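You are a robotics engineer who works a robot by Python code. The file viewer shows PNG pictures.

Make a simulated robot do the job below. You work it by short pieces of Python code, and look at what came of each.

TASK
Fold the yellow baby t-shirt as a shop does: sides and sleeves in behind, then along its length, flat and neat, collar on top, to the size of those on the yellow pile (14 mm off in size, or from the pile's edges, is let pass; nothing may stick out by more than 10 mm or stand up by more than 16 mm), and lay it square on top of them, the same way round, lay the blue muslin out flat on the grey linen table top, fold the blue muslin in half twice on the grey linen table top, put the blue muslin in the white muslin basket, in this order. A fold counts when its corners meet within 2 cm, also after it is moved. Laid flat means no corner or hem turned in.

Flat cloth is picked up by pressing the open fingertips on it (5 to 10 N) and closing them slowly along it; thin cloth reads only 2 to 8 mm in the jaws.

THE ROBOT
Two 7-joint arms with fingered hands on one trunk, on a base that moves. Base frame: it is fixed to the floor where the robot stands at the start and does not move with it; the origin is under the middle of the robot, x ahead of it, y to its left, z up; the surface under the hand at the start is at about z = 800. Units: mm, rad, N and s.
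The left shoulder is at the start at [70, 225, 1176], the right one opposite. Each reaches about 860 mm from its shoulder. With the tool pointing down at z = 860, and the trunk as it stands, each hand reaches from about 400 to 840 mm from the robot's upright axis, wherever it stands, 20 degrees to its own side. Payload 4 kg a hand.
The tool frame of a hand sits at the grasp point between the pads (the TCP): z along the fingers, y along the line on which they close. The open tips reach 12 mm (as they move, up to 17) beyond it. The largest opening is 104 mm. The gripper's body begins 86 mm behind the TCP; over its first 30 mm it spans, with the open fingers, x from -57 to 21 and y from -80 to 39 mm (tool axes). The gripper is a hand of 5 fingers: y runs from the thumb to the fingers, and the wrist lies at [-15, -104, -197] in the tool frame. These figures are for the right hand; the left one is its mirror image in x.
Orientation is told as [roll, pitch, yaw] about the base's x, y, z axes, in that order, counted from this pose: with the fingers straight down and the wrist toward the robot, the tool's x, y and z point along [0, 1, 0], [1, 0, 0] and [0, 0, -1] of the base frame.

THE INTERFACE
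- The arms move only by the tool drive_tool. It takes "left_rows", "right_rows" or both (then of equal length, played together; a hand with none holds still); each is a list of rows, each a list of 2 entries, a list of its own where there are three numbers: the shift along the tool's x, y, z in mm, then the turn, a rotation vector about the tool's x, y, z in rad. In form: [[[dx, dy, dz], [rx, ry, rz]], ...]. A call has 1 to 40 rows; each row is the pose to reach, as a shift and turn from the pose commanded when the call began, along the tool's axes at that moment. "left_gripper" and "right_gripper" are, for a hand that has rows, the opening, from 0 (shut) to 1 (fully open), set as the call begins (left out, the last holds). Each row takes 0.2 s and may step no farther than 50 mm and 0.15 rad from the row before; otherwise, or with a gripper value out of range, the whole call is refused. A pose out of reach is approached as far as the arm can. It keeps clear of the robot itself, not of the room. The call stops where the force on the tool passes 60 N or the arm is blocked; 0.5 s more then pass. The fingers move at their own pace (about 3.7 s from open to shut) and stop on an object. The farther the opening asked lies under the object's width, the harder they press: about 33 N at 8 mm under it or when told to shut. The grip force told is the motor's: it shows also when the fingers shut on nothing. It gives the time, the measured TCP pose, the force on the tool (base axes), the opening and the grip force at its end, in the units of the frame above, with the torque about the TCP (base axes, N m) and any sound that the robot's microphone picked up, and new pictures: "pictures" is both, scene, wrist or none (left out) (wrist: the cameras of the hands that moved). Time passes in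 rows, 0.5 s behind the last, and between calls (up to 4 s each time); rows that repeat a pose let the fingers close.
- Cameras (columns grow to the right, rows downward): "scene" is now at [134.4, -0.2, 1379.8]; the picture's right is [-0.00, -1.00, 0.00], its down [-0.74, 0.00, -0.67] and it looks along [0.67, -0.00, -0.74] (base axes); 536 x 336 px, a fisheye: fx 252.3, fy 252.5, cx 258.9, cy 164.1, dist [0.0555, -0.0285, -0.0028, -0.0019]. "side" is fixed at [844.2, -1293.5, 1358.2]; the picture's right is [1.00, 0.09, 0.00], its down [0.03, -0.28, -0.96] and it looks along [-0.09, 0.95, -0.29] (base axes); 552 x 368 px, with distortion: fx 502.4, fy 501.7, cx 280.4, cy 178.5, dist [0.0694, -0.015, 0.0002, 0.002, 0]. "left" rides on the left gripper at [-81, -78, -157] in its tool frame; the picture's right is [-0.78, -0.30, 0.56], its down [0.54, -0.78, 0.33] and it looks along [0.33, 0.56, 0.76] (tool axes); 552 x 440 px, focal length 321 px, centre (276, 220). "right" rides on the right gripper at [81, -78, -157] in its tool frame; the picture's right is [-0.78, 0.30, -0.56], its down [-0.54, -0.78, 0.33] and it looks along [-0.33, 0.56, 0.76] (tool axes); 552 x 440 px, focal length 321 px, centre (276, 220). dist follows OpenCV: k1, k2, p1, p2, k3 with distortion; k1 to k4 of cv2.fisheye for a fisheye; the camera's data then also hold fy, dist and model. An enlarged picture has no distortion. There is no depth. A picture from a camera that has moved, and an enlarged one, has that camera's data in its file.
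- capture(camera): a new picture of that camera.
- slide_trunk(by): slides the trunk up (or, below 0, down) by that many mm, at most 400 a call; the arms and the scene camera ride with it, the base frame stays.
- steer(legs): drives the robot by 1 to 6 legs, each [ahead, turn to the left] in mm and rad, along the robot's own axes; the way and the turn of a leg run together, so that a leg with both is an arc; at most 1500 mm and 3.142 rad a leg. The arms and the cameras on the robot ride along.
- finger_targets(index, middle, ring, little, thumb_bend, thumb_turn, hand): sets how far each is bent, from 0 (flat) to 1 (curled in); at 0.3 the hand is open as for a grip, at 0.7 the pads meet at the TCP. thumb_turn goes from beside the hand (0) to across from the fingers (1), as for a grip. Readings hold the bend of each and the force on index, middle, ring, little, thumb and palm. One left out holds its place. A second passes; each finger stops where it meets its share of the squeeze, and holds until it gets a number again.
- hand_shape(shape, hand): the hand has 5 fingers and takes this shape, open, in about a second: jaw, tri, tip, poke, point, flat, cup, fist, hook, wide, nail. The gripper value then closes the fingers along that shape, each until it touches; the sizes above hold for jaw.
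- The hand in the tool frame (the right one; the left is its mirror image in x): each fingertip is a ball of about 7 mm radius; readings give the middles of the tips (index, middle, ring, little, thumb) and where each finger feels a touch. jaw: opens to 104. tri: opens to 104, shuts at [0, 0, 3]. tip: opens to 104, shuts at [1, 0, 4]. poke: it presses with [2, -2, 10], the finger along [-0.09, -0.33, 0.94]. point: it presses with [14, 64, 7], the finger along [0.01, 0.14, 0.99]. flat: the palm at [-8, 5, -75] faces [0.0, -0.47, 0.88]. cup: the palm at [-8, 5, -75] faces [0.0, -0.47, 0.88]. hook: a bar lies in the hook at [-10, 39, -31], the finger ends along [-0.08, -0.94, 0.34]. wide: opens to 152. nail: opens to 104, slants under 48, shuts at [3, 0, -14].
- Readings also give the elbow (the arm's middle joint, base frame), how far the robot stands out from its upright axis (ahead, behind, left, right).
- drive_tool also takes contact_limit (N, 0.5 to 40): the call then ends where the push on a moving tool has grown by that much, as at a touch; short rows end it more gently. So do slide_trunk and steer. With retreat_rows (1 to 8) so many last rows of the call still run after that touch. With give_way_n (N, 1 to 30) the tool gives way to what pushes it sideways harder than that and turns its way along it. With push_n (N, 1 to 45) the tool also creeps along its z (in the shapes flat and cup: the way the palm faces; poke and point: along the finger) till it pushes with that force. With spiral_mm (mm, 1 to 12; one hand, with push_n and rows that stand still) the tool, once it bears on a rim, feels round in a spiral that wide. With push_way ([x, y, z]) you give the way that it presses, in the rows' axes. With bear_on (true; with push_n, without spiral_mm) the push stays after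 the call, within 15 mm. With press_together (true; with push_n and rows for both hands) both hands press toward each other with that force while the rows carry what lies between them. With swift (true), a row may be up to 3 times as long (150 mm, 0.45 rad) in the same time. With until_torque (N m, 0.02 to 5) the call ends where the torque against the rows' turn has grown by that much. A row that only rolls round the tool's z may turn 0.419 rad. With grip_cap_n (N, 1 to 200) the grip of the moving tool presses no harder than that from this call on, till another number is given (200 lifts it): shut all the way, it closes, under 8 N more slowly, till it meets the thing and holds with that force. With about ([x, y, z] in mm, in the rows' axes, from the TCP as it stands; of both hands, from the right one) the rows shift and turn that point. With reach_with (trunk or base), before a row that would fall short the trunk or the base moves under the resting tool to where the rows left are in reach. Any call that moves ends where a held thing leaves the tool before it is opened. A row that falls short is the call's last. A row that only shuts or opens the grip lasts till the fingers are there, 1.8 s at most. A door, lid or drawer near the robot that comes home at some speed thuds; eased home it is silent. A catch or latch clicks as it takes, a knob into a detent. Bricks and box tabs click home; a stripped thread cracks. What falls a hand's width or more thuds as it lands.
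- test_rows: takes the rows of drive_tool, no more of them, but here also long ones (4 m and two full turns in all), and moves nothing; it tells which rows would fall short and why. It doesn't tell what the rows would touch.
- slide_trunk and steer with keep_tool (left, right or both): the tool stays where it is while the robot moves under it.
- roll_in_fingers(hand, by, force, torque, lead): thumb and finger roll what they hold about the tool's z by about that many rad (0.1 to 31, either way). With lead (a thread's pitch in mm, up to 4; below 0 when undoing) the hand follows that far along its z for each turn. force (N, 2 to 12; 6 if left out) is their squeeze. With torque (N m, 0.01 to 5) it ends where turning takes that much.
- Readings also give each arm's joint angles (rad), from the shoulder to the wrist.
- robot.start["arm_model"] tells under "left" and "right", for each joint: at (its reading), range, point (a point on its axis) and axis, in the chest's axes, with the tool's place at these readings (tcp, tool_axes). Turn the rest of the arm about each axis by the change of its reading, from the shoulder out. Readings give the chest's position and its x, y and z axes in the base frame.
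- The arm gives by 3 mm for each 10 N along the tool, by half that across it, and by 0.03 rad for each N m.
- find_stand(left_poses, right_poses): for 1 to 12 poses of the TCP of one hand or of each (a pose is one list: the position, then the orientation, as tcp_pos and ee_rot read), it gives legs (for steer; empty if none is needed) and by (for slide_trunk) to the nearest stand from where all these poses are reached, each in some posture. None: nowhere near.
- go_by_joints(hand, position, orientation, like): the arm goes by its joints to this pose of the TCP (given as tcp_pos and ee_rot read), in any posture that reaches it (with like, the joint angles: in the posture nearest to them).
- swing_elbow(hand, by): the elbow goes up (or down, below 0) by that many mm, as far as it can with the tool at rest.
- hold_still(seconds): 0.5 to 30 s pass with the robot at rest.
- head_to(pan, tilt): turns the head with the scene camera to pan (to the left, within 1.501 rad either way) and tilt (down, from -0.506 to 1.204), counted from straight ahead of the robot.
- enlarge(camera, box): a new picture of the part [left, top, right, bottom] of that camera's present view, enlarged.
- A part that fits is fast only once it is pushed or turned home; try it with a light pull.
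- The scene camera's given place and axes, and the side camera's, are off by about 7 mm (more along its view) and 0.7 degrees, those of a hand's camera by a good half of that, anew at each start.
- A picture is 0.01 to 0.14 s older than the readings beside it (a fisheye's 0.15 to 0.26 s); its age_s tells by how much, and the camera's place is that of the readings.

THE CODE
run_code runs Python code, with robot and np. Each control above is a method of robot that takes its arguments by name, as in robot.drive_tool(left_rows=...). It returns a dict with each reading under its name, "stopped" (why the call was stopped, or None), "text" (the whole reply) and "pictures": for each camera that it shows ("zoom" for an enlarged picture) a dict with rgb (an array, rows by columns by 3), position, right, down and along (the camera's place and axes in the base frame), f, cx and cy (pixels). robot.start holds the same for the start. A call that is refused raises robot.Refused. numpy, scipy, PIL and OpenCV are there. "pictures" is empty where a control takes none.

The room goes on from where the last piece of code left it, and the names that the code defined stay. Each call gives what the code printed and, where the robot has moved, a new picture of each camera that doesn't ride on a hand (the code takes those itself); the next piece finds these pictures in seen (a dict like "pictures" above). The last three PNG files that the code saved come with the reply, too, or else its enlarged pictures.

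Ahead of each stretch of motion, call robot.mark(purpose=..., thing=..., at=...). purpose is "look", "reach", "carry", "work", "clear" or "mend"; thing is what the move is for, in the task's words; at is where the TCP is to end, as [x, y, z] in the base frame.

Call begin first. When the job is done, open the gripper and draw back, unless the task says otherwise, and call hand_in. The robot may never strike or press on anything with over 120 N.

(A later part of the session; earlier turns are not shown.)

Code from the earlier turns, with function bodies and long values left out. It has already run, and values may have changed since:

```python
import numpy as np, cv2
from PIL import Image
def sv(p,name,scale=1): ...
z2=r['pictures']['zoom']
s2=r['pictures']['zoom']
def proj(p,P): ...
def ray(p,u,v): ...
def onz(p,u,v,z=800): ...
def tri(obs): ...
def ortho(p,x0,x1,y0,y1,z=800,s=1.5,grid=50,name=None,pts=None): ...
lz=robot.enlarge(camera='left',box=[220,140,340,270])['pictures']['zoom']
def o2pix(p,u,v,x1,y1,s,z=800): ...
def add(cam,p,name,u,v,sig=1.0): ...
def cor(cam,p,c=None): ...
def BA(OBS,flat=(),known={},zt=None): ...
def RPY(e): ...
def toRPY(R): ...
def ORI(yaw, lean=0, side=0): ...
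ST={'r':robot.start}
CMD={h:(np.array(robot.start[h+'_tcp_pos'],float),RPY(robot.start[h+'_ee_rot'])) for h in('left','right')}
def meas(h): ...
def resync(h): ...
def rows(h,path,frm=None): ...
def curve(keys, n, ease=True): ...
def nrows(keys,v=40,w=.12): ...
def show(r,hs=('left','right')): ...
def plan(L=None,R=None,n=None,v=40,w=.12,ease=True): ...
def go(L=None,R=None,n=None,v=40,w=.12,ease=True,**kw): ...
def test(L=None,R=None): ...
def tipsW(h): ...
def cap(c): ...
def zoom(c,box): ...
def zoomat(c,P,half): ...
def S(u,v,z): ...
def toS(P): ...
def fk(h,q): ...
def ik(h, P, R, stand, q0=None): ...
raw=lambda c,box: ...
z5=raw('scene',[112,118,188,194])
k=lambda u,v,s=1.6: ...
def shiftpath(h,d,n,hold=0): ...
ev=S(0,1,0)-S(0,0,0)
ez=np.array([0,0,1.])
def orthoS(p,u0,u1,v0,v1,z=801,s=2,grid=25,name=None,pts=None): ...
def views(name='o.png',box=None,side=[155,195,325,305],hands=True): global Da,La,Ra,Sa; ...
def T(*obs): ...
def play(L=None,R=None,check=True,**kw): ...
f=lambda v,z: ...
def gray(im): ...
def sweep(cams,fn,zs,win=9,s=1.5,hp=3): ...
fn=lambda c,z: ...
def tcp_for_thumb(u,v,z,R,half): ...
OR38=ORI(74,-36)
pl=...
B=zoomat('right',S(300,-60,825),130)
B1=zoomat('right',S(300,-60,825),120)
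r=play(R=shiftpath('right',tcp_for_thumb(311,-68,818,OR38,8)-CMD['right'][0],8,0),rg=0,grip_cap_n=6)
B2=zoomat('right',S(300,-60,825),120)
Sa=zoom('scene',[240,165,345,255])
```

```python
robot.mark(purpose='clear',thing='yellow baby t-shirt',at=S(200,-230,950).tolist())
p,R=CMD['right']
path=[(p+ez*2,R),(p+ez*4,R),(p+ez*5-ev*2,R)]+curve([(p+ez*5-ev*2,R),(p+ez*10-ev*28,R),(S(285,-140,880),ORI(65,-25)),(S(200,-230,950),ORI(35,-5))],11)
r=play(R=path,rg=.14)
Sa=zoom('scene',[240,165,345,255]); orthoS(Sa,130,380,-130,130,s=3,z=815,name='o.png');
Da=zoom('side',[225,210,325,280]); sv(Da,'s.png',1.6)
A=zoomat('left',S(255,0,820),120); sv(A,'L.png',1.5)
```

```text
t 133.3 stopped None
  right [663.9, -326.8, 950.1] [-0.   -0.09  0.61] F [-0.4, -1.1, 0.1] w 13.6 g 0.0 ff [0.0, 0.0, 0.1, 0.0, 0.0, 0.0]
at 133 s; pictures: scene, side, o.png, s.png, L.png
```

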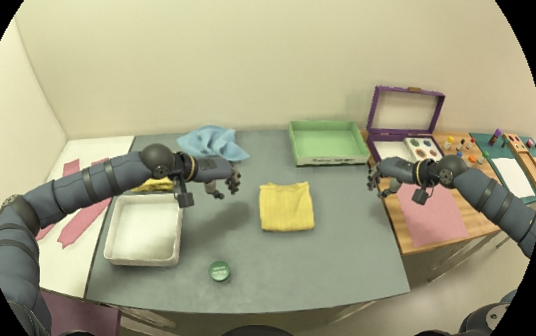

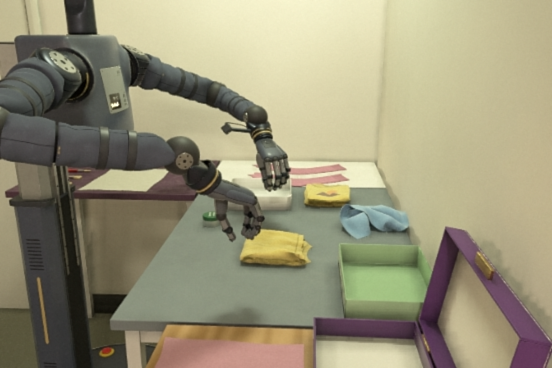

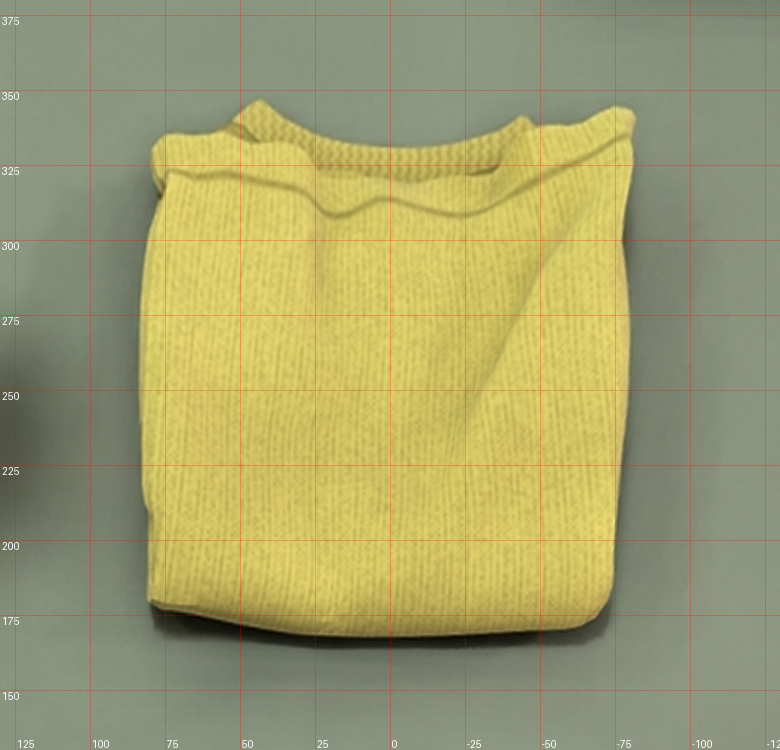

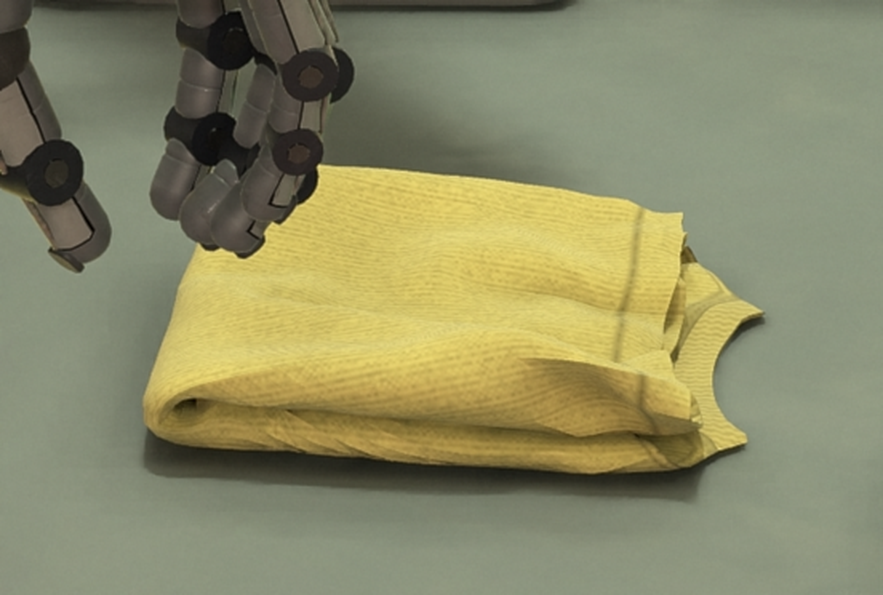

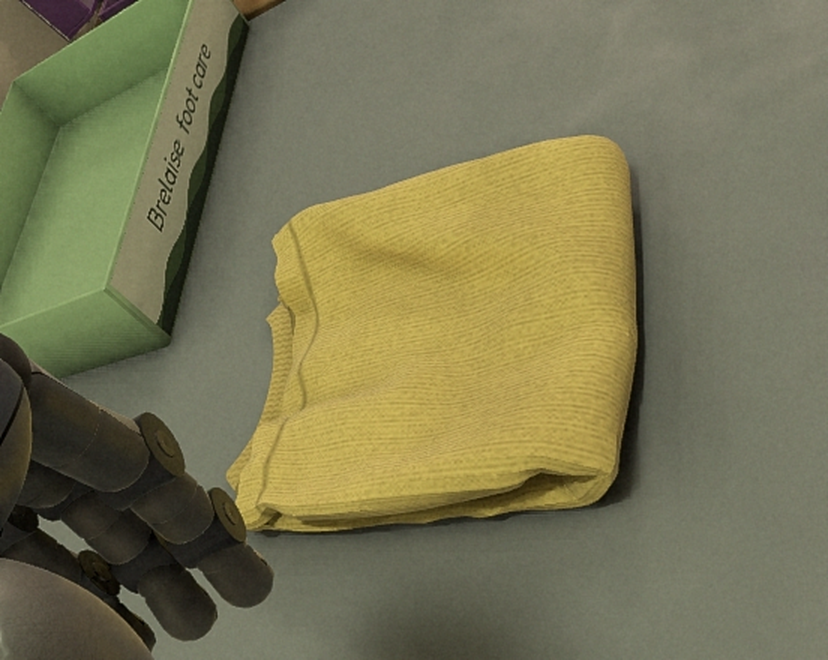

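```python
YP=0.9; OP=ORI(YP,-11)
robot.mark(purpose='reach',thing='yellow baby t-shirt',at=S(176,2,816).tolist())
pt=tcp_for_thumb(156,2,810.2,OP,18.5); print(toS(pt),pt[2])
r=go(L=[(S(185,70,900),ORI(-30,-10)),(pt+ez*35,OP),(pt,OP)],lg=.22)
print(toS(tipsW('left')).round(1).tolist(),tipsW('left')[:,2].round(1),r['left_elbow'])
A=zoomat('left',meas('left')[0],130); sv(A,'L.png',1.5)
Da=zoom('side',[215,210,325,280]); sv(Da,'s.png',1.6)
z7=zoomat('scene',[850,350,820],36); sv(z7,'a.png',1.5)
```

```text
[173.58499722   1.69305273] 816.6748479648091
t 136.3 stopped None
  left [629.7, -95.3, 817.6] [-0.   -0.19  0.02] F [-0.3, 0.4, 2.6] w 23.4 g 0.0 ff [0.1, 0.0, 0.0, 0.1, 0.1, 0.1]
[[192.0, -4.1], [192.0, 12.8], [192.1, 30.4], [193.0, 43.8], [155.2, 2.8]] [816.5 817.2 821.3 833.  810.8] [423.0, 222.0, 985.0]
at 136 s; pictures: scene, side, L.png, s.png, a.png
```

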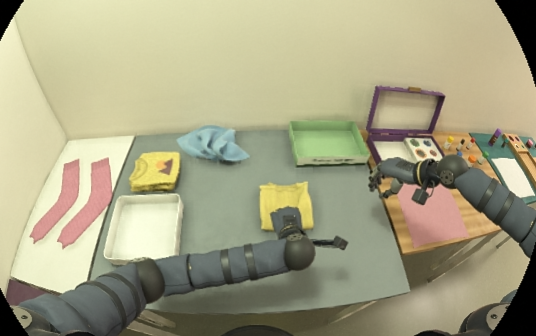

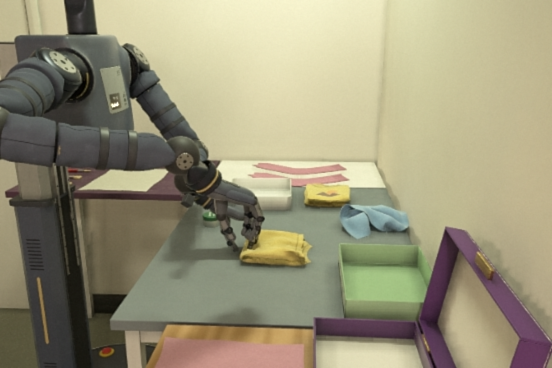

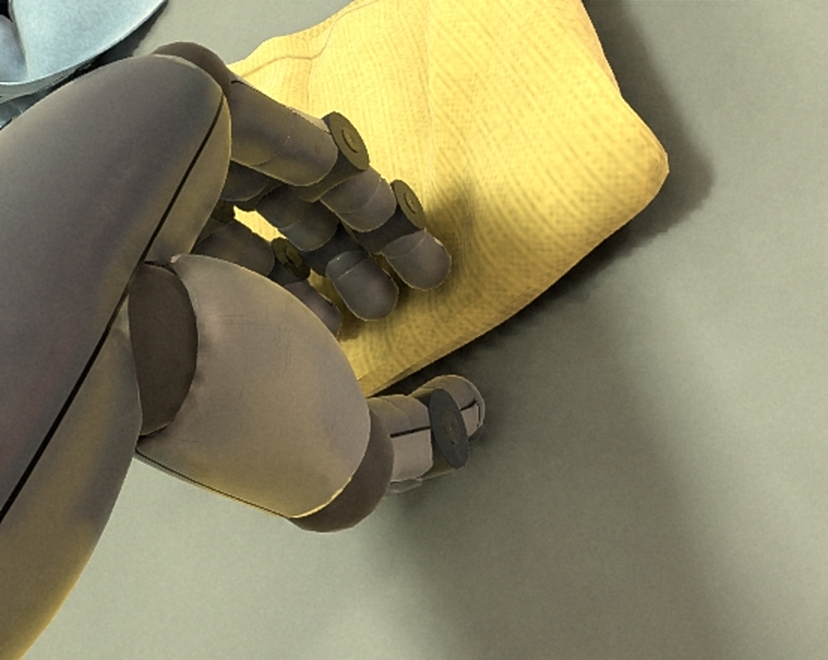

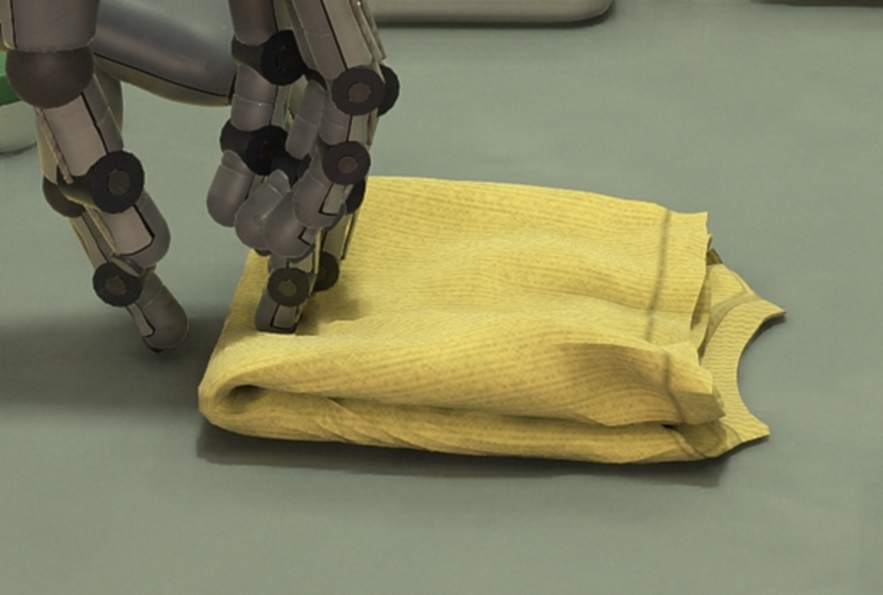

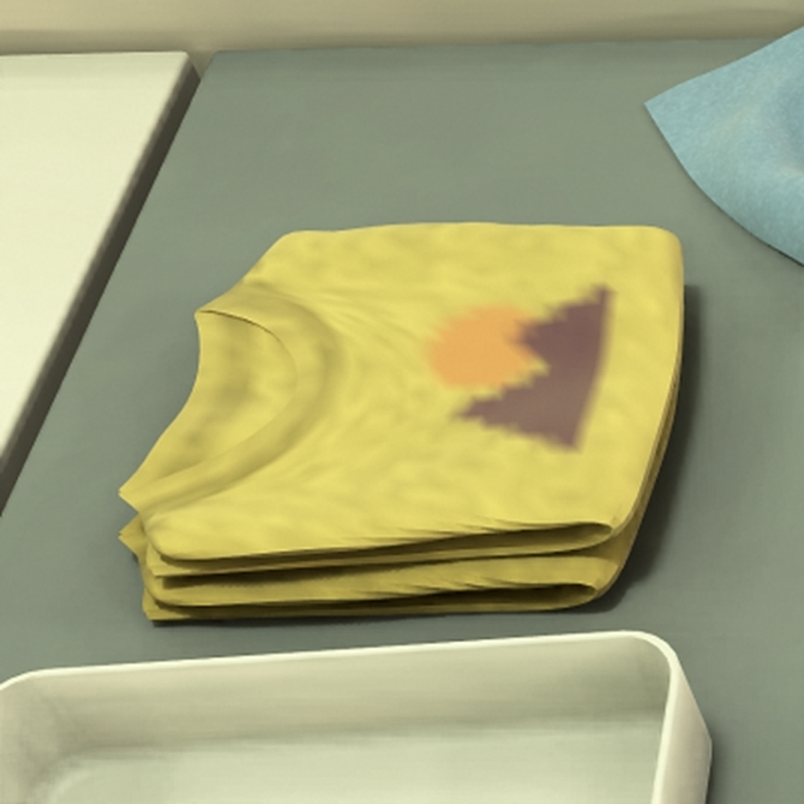

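```python
OP2=ORI(YP,-30)
pe=S(191,2,819.5)-OP2@np.array([0,5,4.])
robot.mark(purpose='reach',thing='yellow baby t-shirt',at=pe.tolist())
path=curve([CMD['left'],(pe,OP2)],5,ease=False); path+= [path[-1]]
r=play(L=path,lg=0,grip_cap_n=14)
print(r['left_fingertips'],toS(tipsW('left')).round(1).tolist(),tipsW('left')[:,2].round(1))
A=zoomat('left',meas('left')[0],130); sv(A,'L.png',1.5)
Da=zoom('side',[215,210,325,280]); sv(Da,'s.png',1.6)
```

```text
t 138.0 stopped None
  left [640.9, -94.5, 821.5] [-0.01 -0.52  0.02] F [-0.2, -1.0, 2.0] w 0.0 g 14.5 ff [0.0, 0.0, 0.1, 0.1, 0.0, 0.0]
[[-6.0, -0.4, 3.4], [11.2, 3.2, 5.3], [27.9, 0.1, -0.4], [42.8, 0.3, -11.7], [1.0, -7.3, 5.3]] [[185.8, -3.5], [190.2, 13.7], [185.0, 30.5], [179.8, 45.5], [180.9, 3.6]] [818.4 818.4 821.7 831.5 813.3]
at 138 s; pictures: scene, side, L.png, s.png
```

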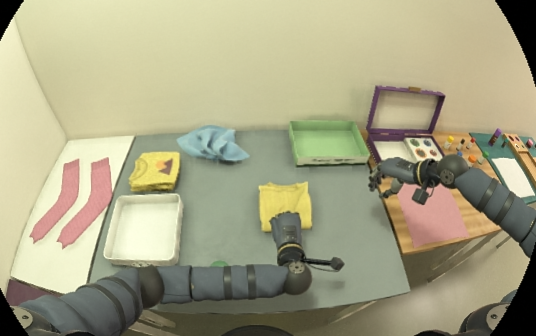

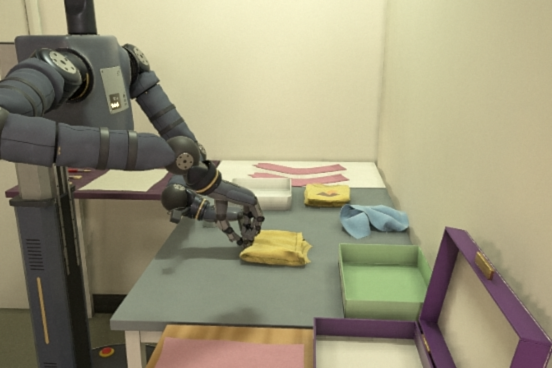

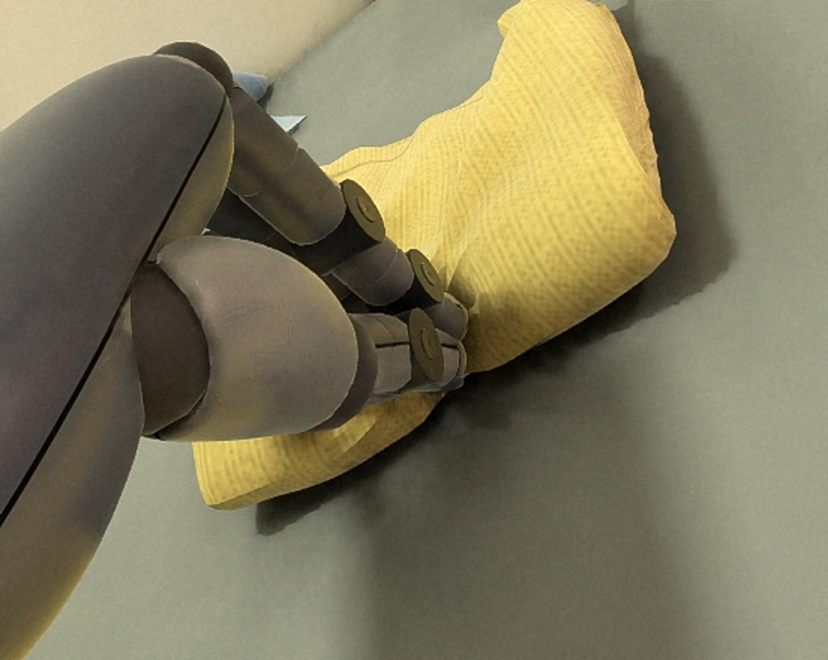

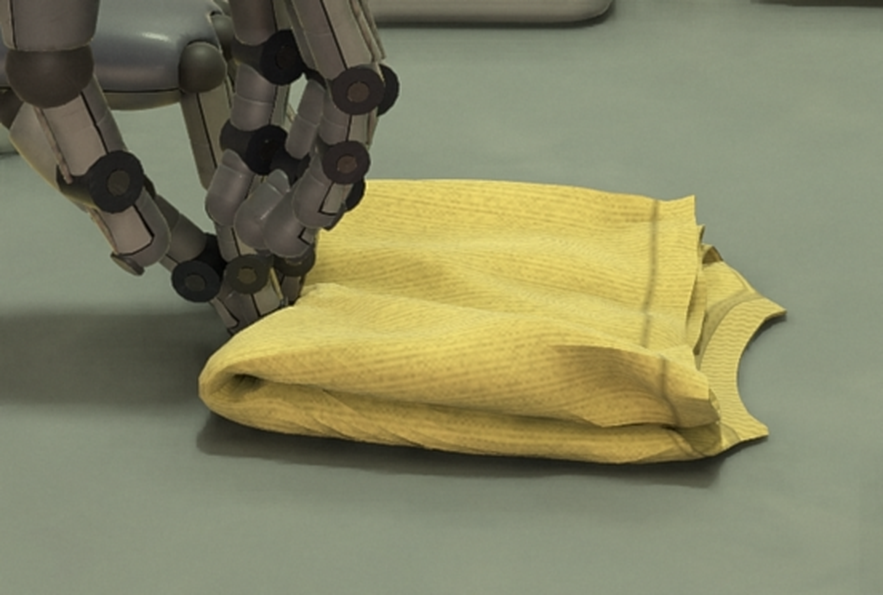

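```python
robot.mark(purpose='carry',thing='yellow baby t-shirt',at=S(205,3,885).tolist())
r=go(L=[(S(188,2.5,850),OP2),(S(205,3,885),ORI(YP,-28))],n=6)
print(r['left_fingertips'])
A=zoomat('left',meas('left')[0],190); sv(A,'L.png',1.5)
Da=zoom('side',[215,190,325,280]); sv(Da,'s.png',1.6)
B=zoomat('right',S(250,0,840),110); sv(B,'R.png',1.5)
```

```text
t 139.9 stopped None
  left [661.0, -93.3, 886.3] [-0.01 -0.49  0.02] F [-1.1, -1.1, 0.1] w 0.0 g 14.4 ff [0.1, 0.0, 0.1, 0.1, 0.0, 0.0]
[[-4.1, 1.7, 3.3], [10.7, 3.3, 5.8], [27.9, 0.1, -0.4], [42.8, 0.3, -11.7], [1.6, -5.2, 3.6]]
at 142 s; pictures: scene, side, L.png, s.png, R.png
```

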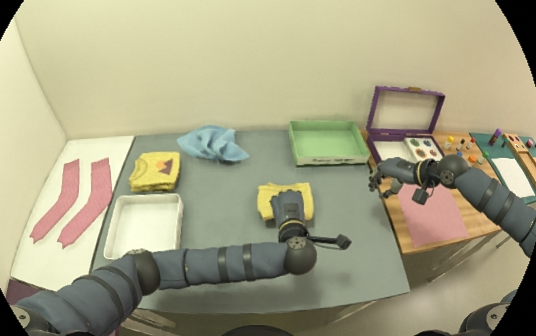

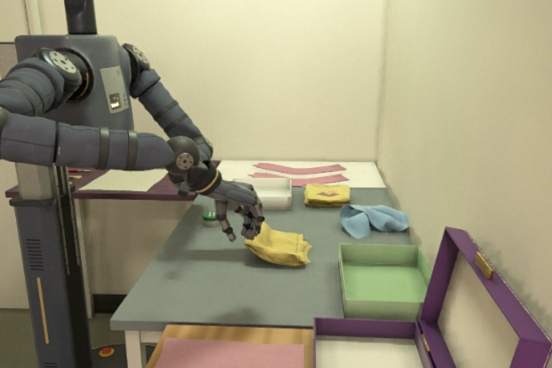

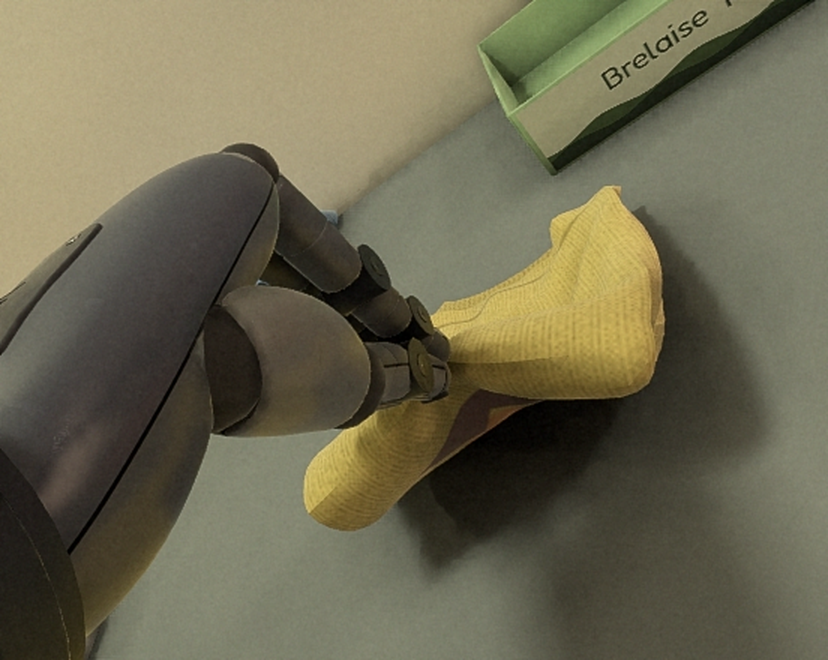

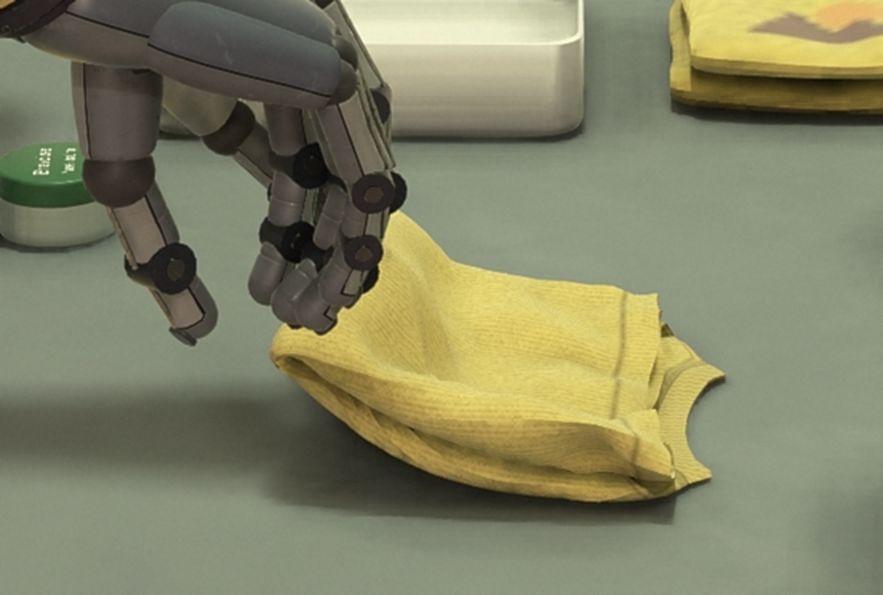

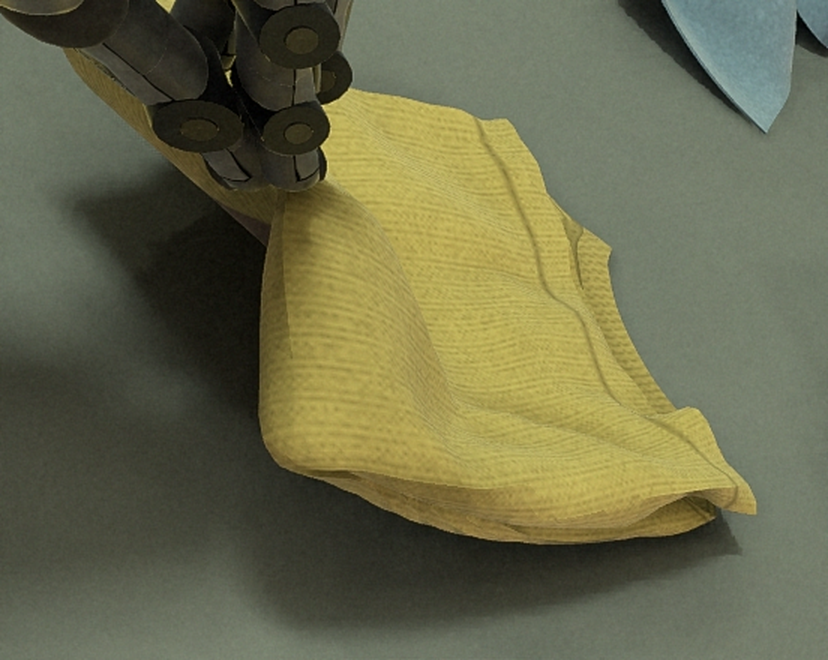

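```python
robot.mark(purpose='carry',thing='yellow baby t-shirt',at=CMD['left'][0].tolist())
r=robot.steer(legs=[[80,0]],keep_tool='left'); ST['r']=r; show(r); print(r['robot x, y, heading'],r['chest position'],r['left_elbow'])
for h in('left','right'): CMD[h]=meas(h)
P3=lambda x,y,z:np.array([x,y,z],float)
carry=[(S(255,3,945),ORI(YP,-16)),(S(305,15,1010),ORI(-6,0)),(P3(785,60,1055),ORI(-32,14)),(P3(835,260,1060),ORI(-70,24)),(P3(850,405,1050),ORI(-90,30))]
lay=[(P3(850,410,1000),ORI(-90,32)),(P3(850,350,955),ORI(-90,36)),(P3(850,290,895),ORI(-90,40)),(P3(850,265,855),ORI(-90,42))]
t=test(L=curve([CMD['left']]+carry+lay,40))
z8=zoomat('scene',[850,350,820],38)
```

```text
t 144.3 stopped None
  left [660.9, -93.3, 886.5] [-0.   -0.49  0.02] F [1.1, -0.4, 1.4] w 0.0 g 13.6 ff [0.0, 0.0, 0.0, 0.1, 0.0, 0.0]
  right [743.6, -327.0, 950.1] [-0.   -0.09  0.61] F [-0.3, -1.3, 0.7] w 13.6 g 0.1 ff [0.0, 0.0, 0.1, 0.0, 0.1, 0.0]
[242.0, 0.2, 0.006] [244.0, -0.0, 1255.9] [492.0, 228.0, 977.0]
every row is in reach
left fingertips at the last pose, as now bent (base frame): [[847.0, 266.0, 850.0], [862.0, 267.0, 848.0], [879.0, 265.0, 854.0], [894.0, 256.0, 862.0], [852.0, 271.0, 855.0]]
at 146 s; pictures: scene, side, 391_zoom.png
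```

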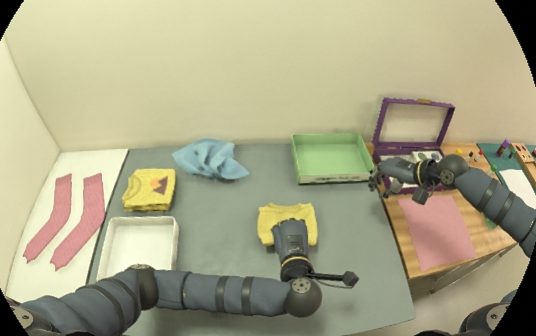

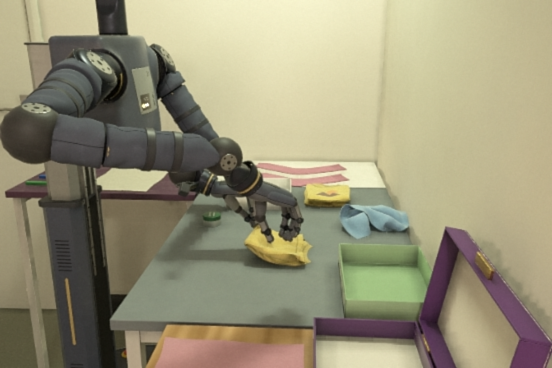

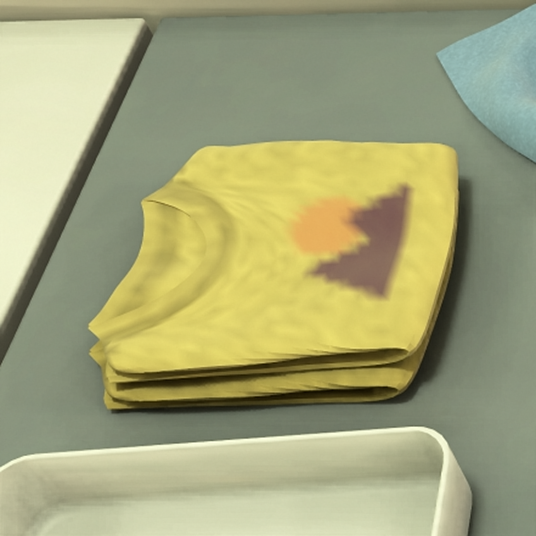

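```python
def TW(*obs):
    X,res=tri([(p,*k(u,v,s)) for p,u,v,s in obs]); return X,res
z5c=cor('scene',z5); lzc=cor('left',lz); z2c=cor('scene',z2); s2c=cor('side',s2)
print('near collar',TW((z8,88,326,1),(z7,119,492,1.5),(z5c,121,505,1.6),(lzc,209,570,1.6),(z2c,129,335,1)))
print('far collar',TW((z8,142,201,1),(z7,195,313,1.5),(z5c,208,328,1.6),(z2c,168,254,1)))
print('bottom hem',TW((z8,109,409,1),(z7,152,620,1.5),(lzc,306,653,1.6),(z5c,156,642,1.6)))
print('loop apex',TW((z8,407,351,1),(z7,612,528,1.5),(lzc,622,340,1.6),(z5c,644,545,1.6)))
print('print',TW((z8,410,185,1),(z7,610,287,1.5),(lzc,455,144,1.6),(s2c,336,184,1)),TW((z8,386,298,1),(z7,579,450,1.5),(lzc,538,293,1.6),(s2c,190,185,1)))
ims=[ortho(c,750,960,240,470,z=zz,s=2.2,grid=10,name='t.png') is None or np.array(Image.open('t.png')) for c,zz in((z8,830),(lzc,830),(s2c,830))]
Image.fromarray(np.hstack(ims[:2])).save('a.png'); Image.fromarray(ims[2]).save('b.png')
```

```text
near collar (array([802.2, 439. , 829.7]), array([1.1, 0.6, 1.1, 1.5, 0.3]))
far collar (array([884.5, 441.6, 829.1]), array([0.1, 0.2, 0.9, 0.6]))
bottom hem (array([771.8, 429.9, 797.9]), array([1.2, 0.5, 1.3, 1.1]))
loop apex (array([786.4, 269.7, 828.3]), array([1.1, 0.1, 0.7, 0.8]))
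print (array([889. , 290.9, 837.7]), array([0.7, 0.3, 0.5, 0.9])) (array([812.8, 284.9, 837.7]), array([0.6, 0.6, 1.4, 0.8]))
at 146 s; pictures: t.png, a.png, b.png
```

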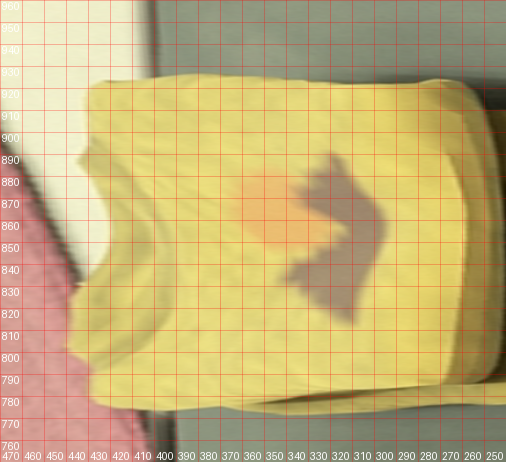

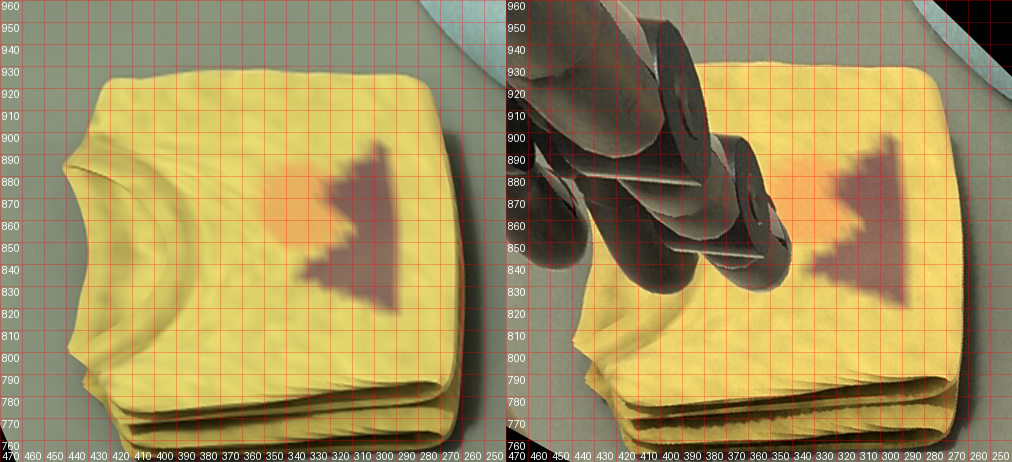

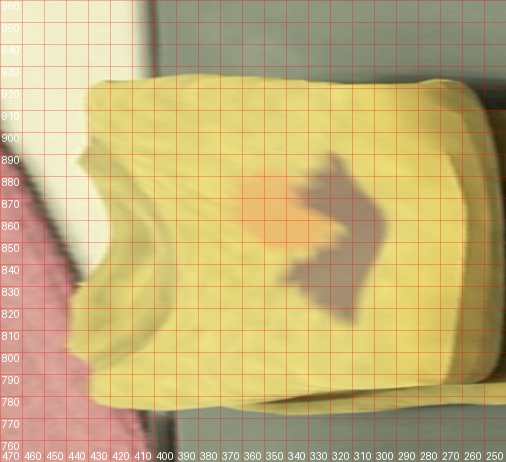

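```python
robot.mark(purpose='carry',thing='yellow baby t-shirt',at=S(305,15,1005).tolist())
r=go(L=[(S(255,3,945),ORI(YP,-16)),(S(305,12,1002),ORI(-4,0))],n=9)
print(r['left_fingertips'])
A=cap('left'); B=cap('right'); Image.fromarray(np.hstack([A['rgb'],B['rgb']])).save('LR.png')
Da=zoom('side',[220,150,340,280]); sv(Da,'s.png',1.6)
C=zoomat('scene',S(305,10,900),48); sv(C,'a.png',1.4)
```

```text
t 149.3 stopped None
  left [761.5, -80.8, 1001.8] [ 0.    0.   -0.07] F [0.3, -0.2, 0.2] w 0.0 g 2.8 ff [0.0, 0.0, 0.0, 0.1, 0.1, 0.0]
[[-6.1, 0.3, 4.1], [11.4, 3.2, 3.4], [28.0, 4.4, 0.2], [43.1, 5.5, -11.2], [2.2, -7.0, 3.8]]
at 152 s; pictures: scene, side, LR.png, s.png, a.png
```

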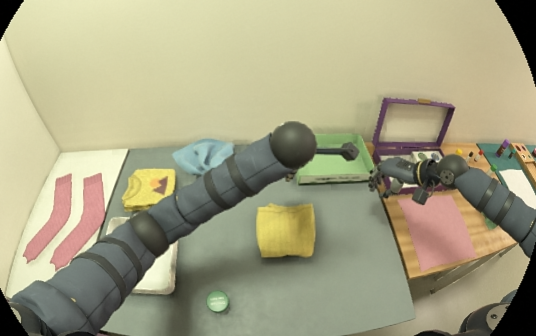

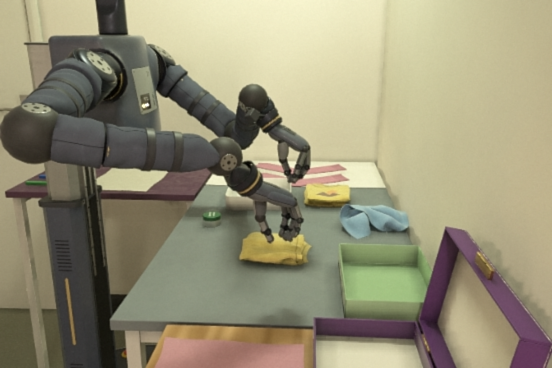

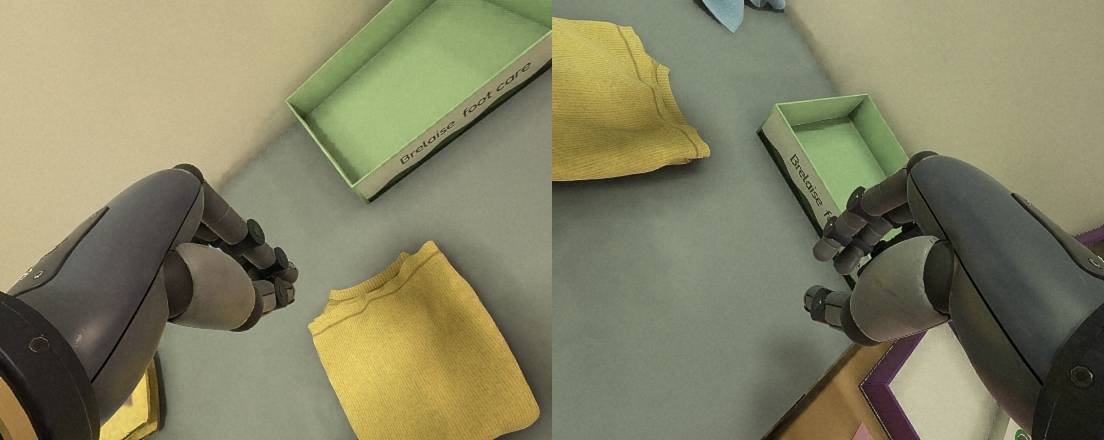

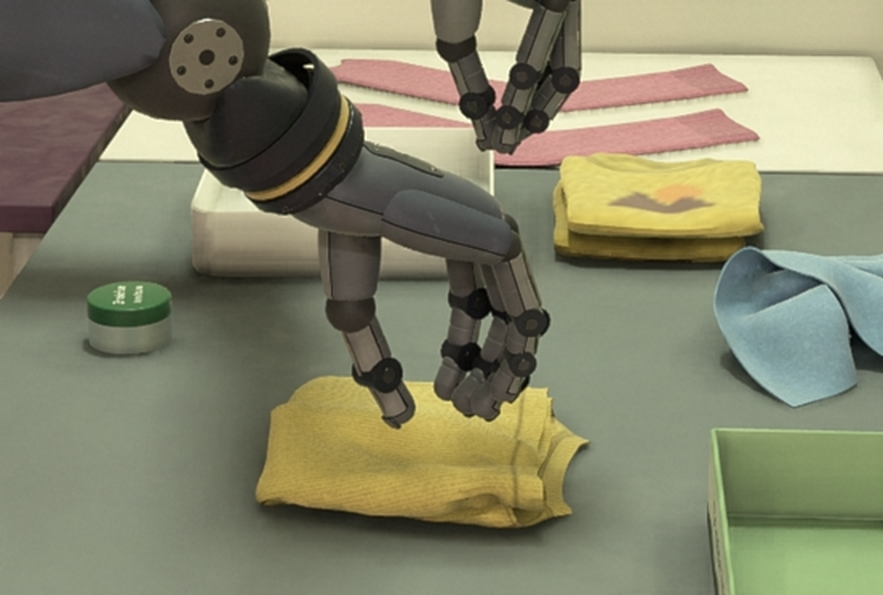

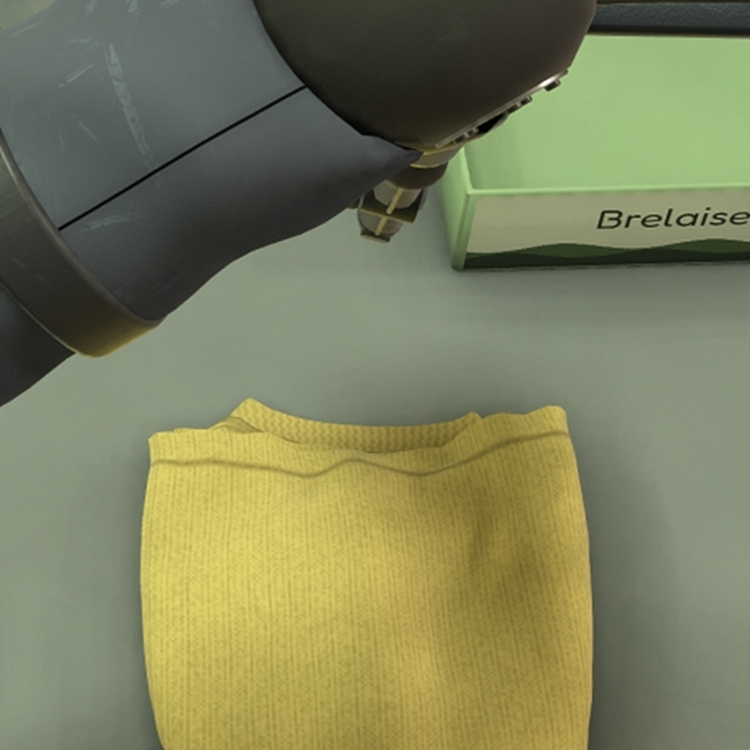

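```python
show(ST['r']); print(CMD['left'][0],CMD['right'][0])
Sa=zoomat('scene',S(255,0,815),45); orthoS(Sa,130,380,-130,130,s=3,z=815,name='o.png');
A=zoomat('left',S(255,0,820),120); sv(A,'L.png',1.5)
Da=zoom('side',[225,210,325,280]); sv(Da,'s.png',1.6)
```

```text
t 149.3 stopped None
  left [761.5, -80.8, 1001.8] [ 0.    0.   -0.07] F [0.3, -0.2, 0.2] w 0.0 g 2.8 ff [0.0, 0.0, 0.0, 0.1, 0.1, 0.0]
  right [744.3, -327.0, 949.3] [-0.   -0.09  0.61] F [-0.4, -0.1, 1.0] w 13.6 g 0.0 ff [0.0, 0.0, 0.0, 0.0, 0.0, 0.1]
[ 760.93445372  -81.094268   1002.        ] [ 743.6 -327.   950.1]
at 157 s; pictures: o.png, L.png, s.png
```

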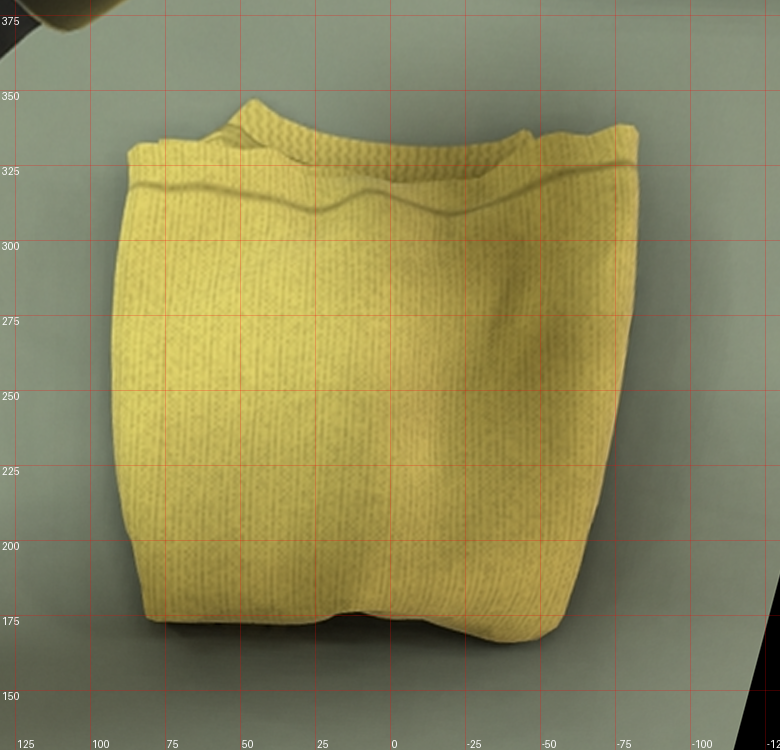

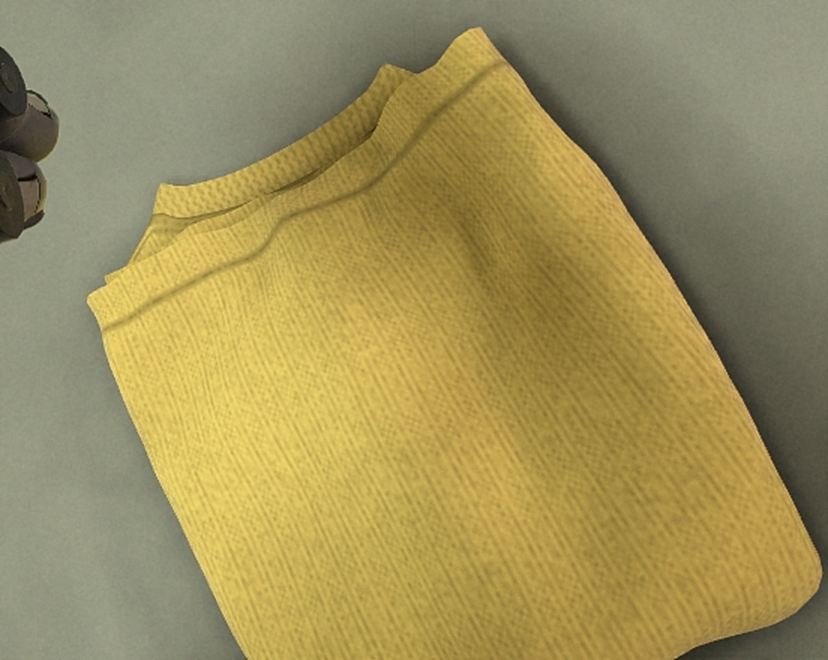

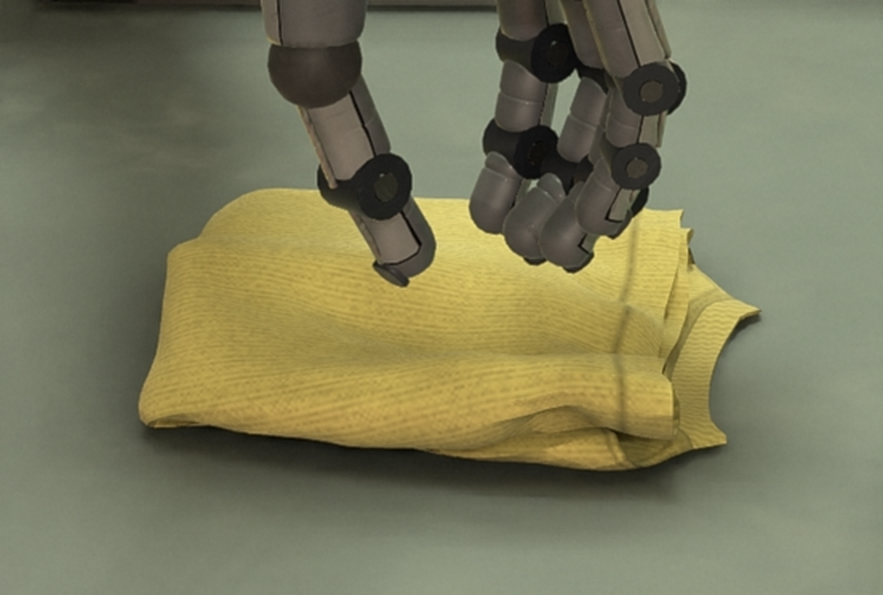

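```python
A=zoomat('left',S(320,5,812),75); sv(A,'L.png',1.6)
B=zoomat('right',S(315,0,812),85); sv(B,'R.png',1.6)
E=zoomat('scene',S(315,5,812),32); sv(E,'a.png',1.6)
fn=lambda c,z:orthoS(c,270,360,-100,110,z=z,s=1.5,grid=0)
Z,Q=sweep([A,B,E],fn,np.arange(798,842,1.),win=8)
for u in range(340,280,-8): print(u,' '.join('%3d%s'%(Z[int((360-u)*1.5),int((110-v)*1.5)]-800,' ' if Q[int((360-u)*1.5),int((110-v)*1.5)]>.35 else '?') for v in range(80,-81,-10)))
```

```text
340  13?  11    2    2    2    1    0    0    0    0    1    2?  11?   3?  21?  26?  21?
332  16   15   17   31?  11?  13   11?   4    4    4    5    6?  -2?  29?  29   30   22 
324  15   18?  16   11?   9?  13?  14?  11?  11    7    8?  10   13?  28?  31   33   22 
316  16   18   16   14   11    9   14?  16   13   10   10   41?  13?  28?  32   34?  23 
308  17?  19?  18?  15?  15?  12?  15?  17?  15?  12?  13?  18?  22?  27?  33?  34?  26 
300  32?  19?  18?  15?  15?  18?   4?  41?  22?  16?  17?  18?  22?  24?  33?  34?  28 
292   6?  18?  30?   4?  22?   5?  23?  24?  23?  19?  18?  18?  18   23?  33?  34?  21 
284  14?   5?  25?  12?  24?   5?   0?  25?  24?  20?  18?  17   17   23?  32?  33?  20
at 162 s; pictures: L.png, R.png, a.png
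```

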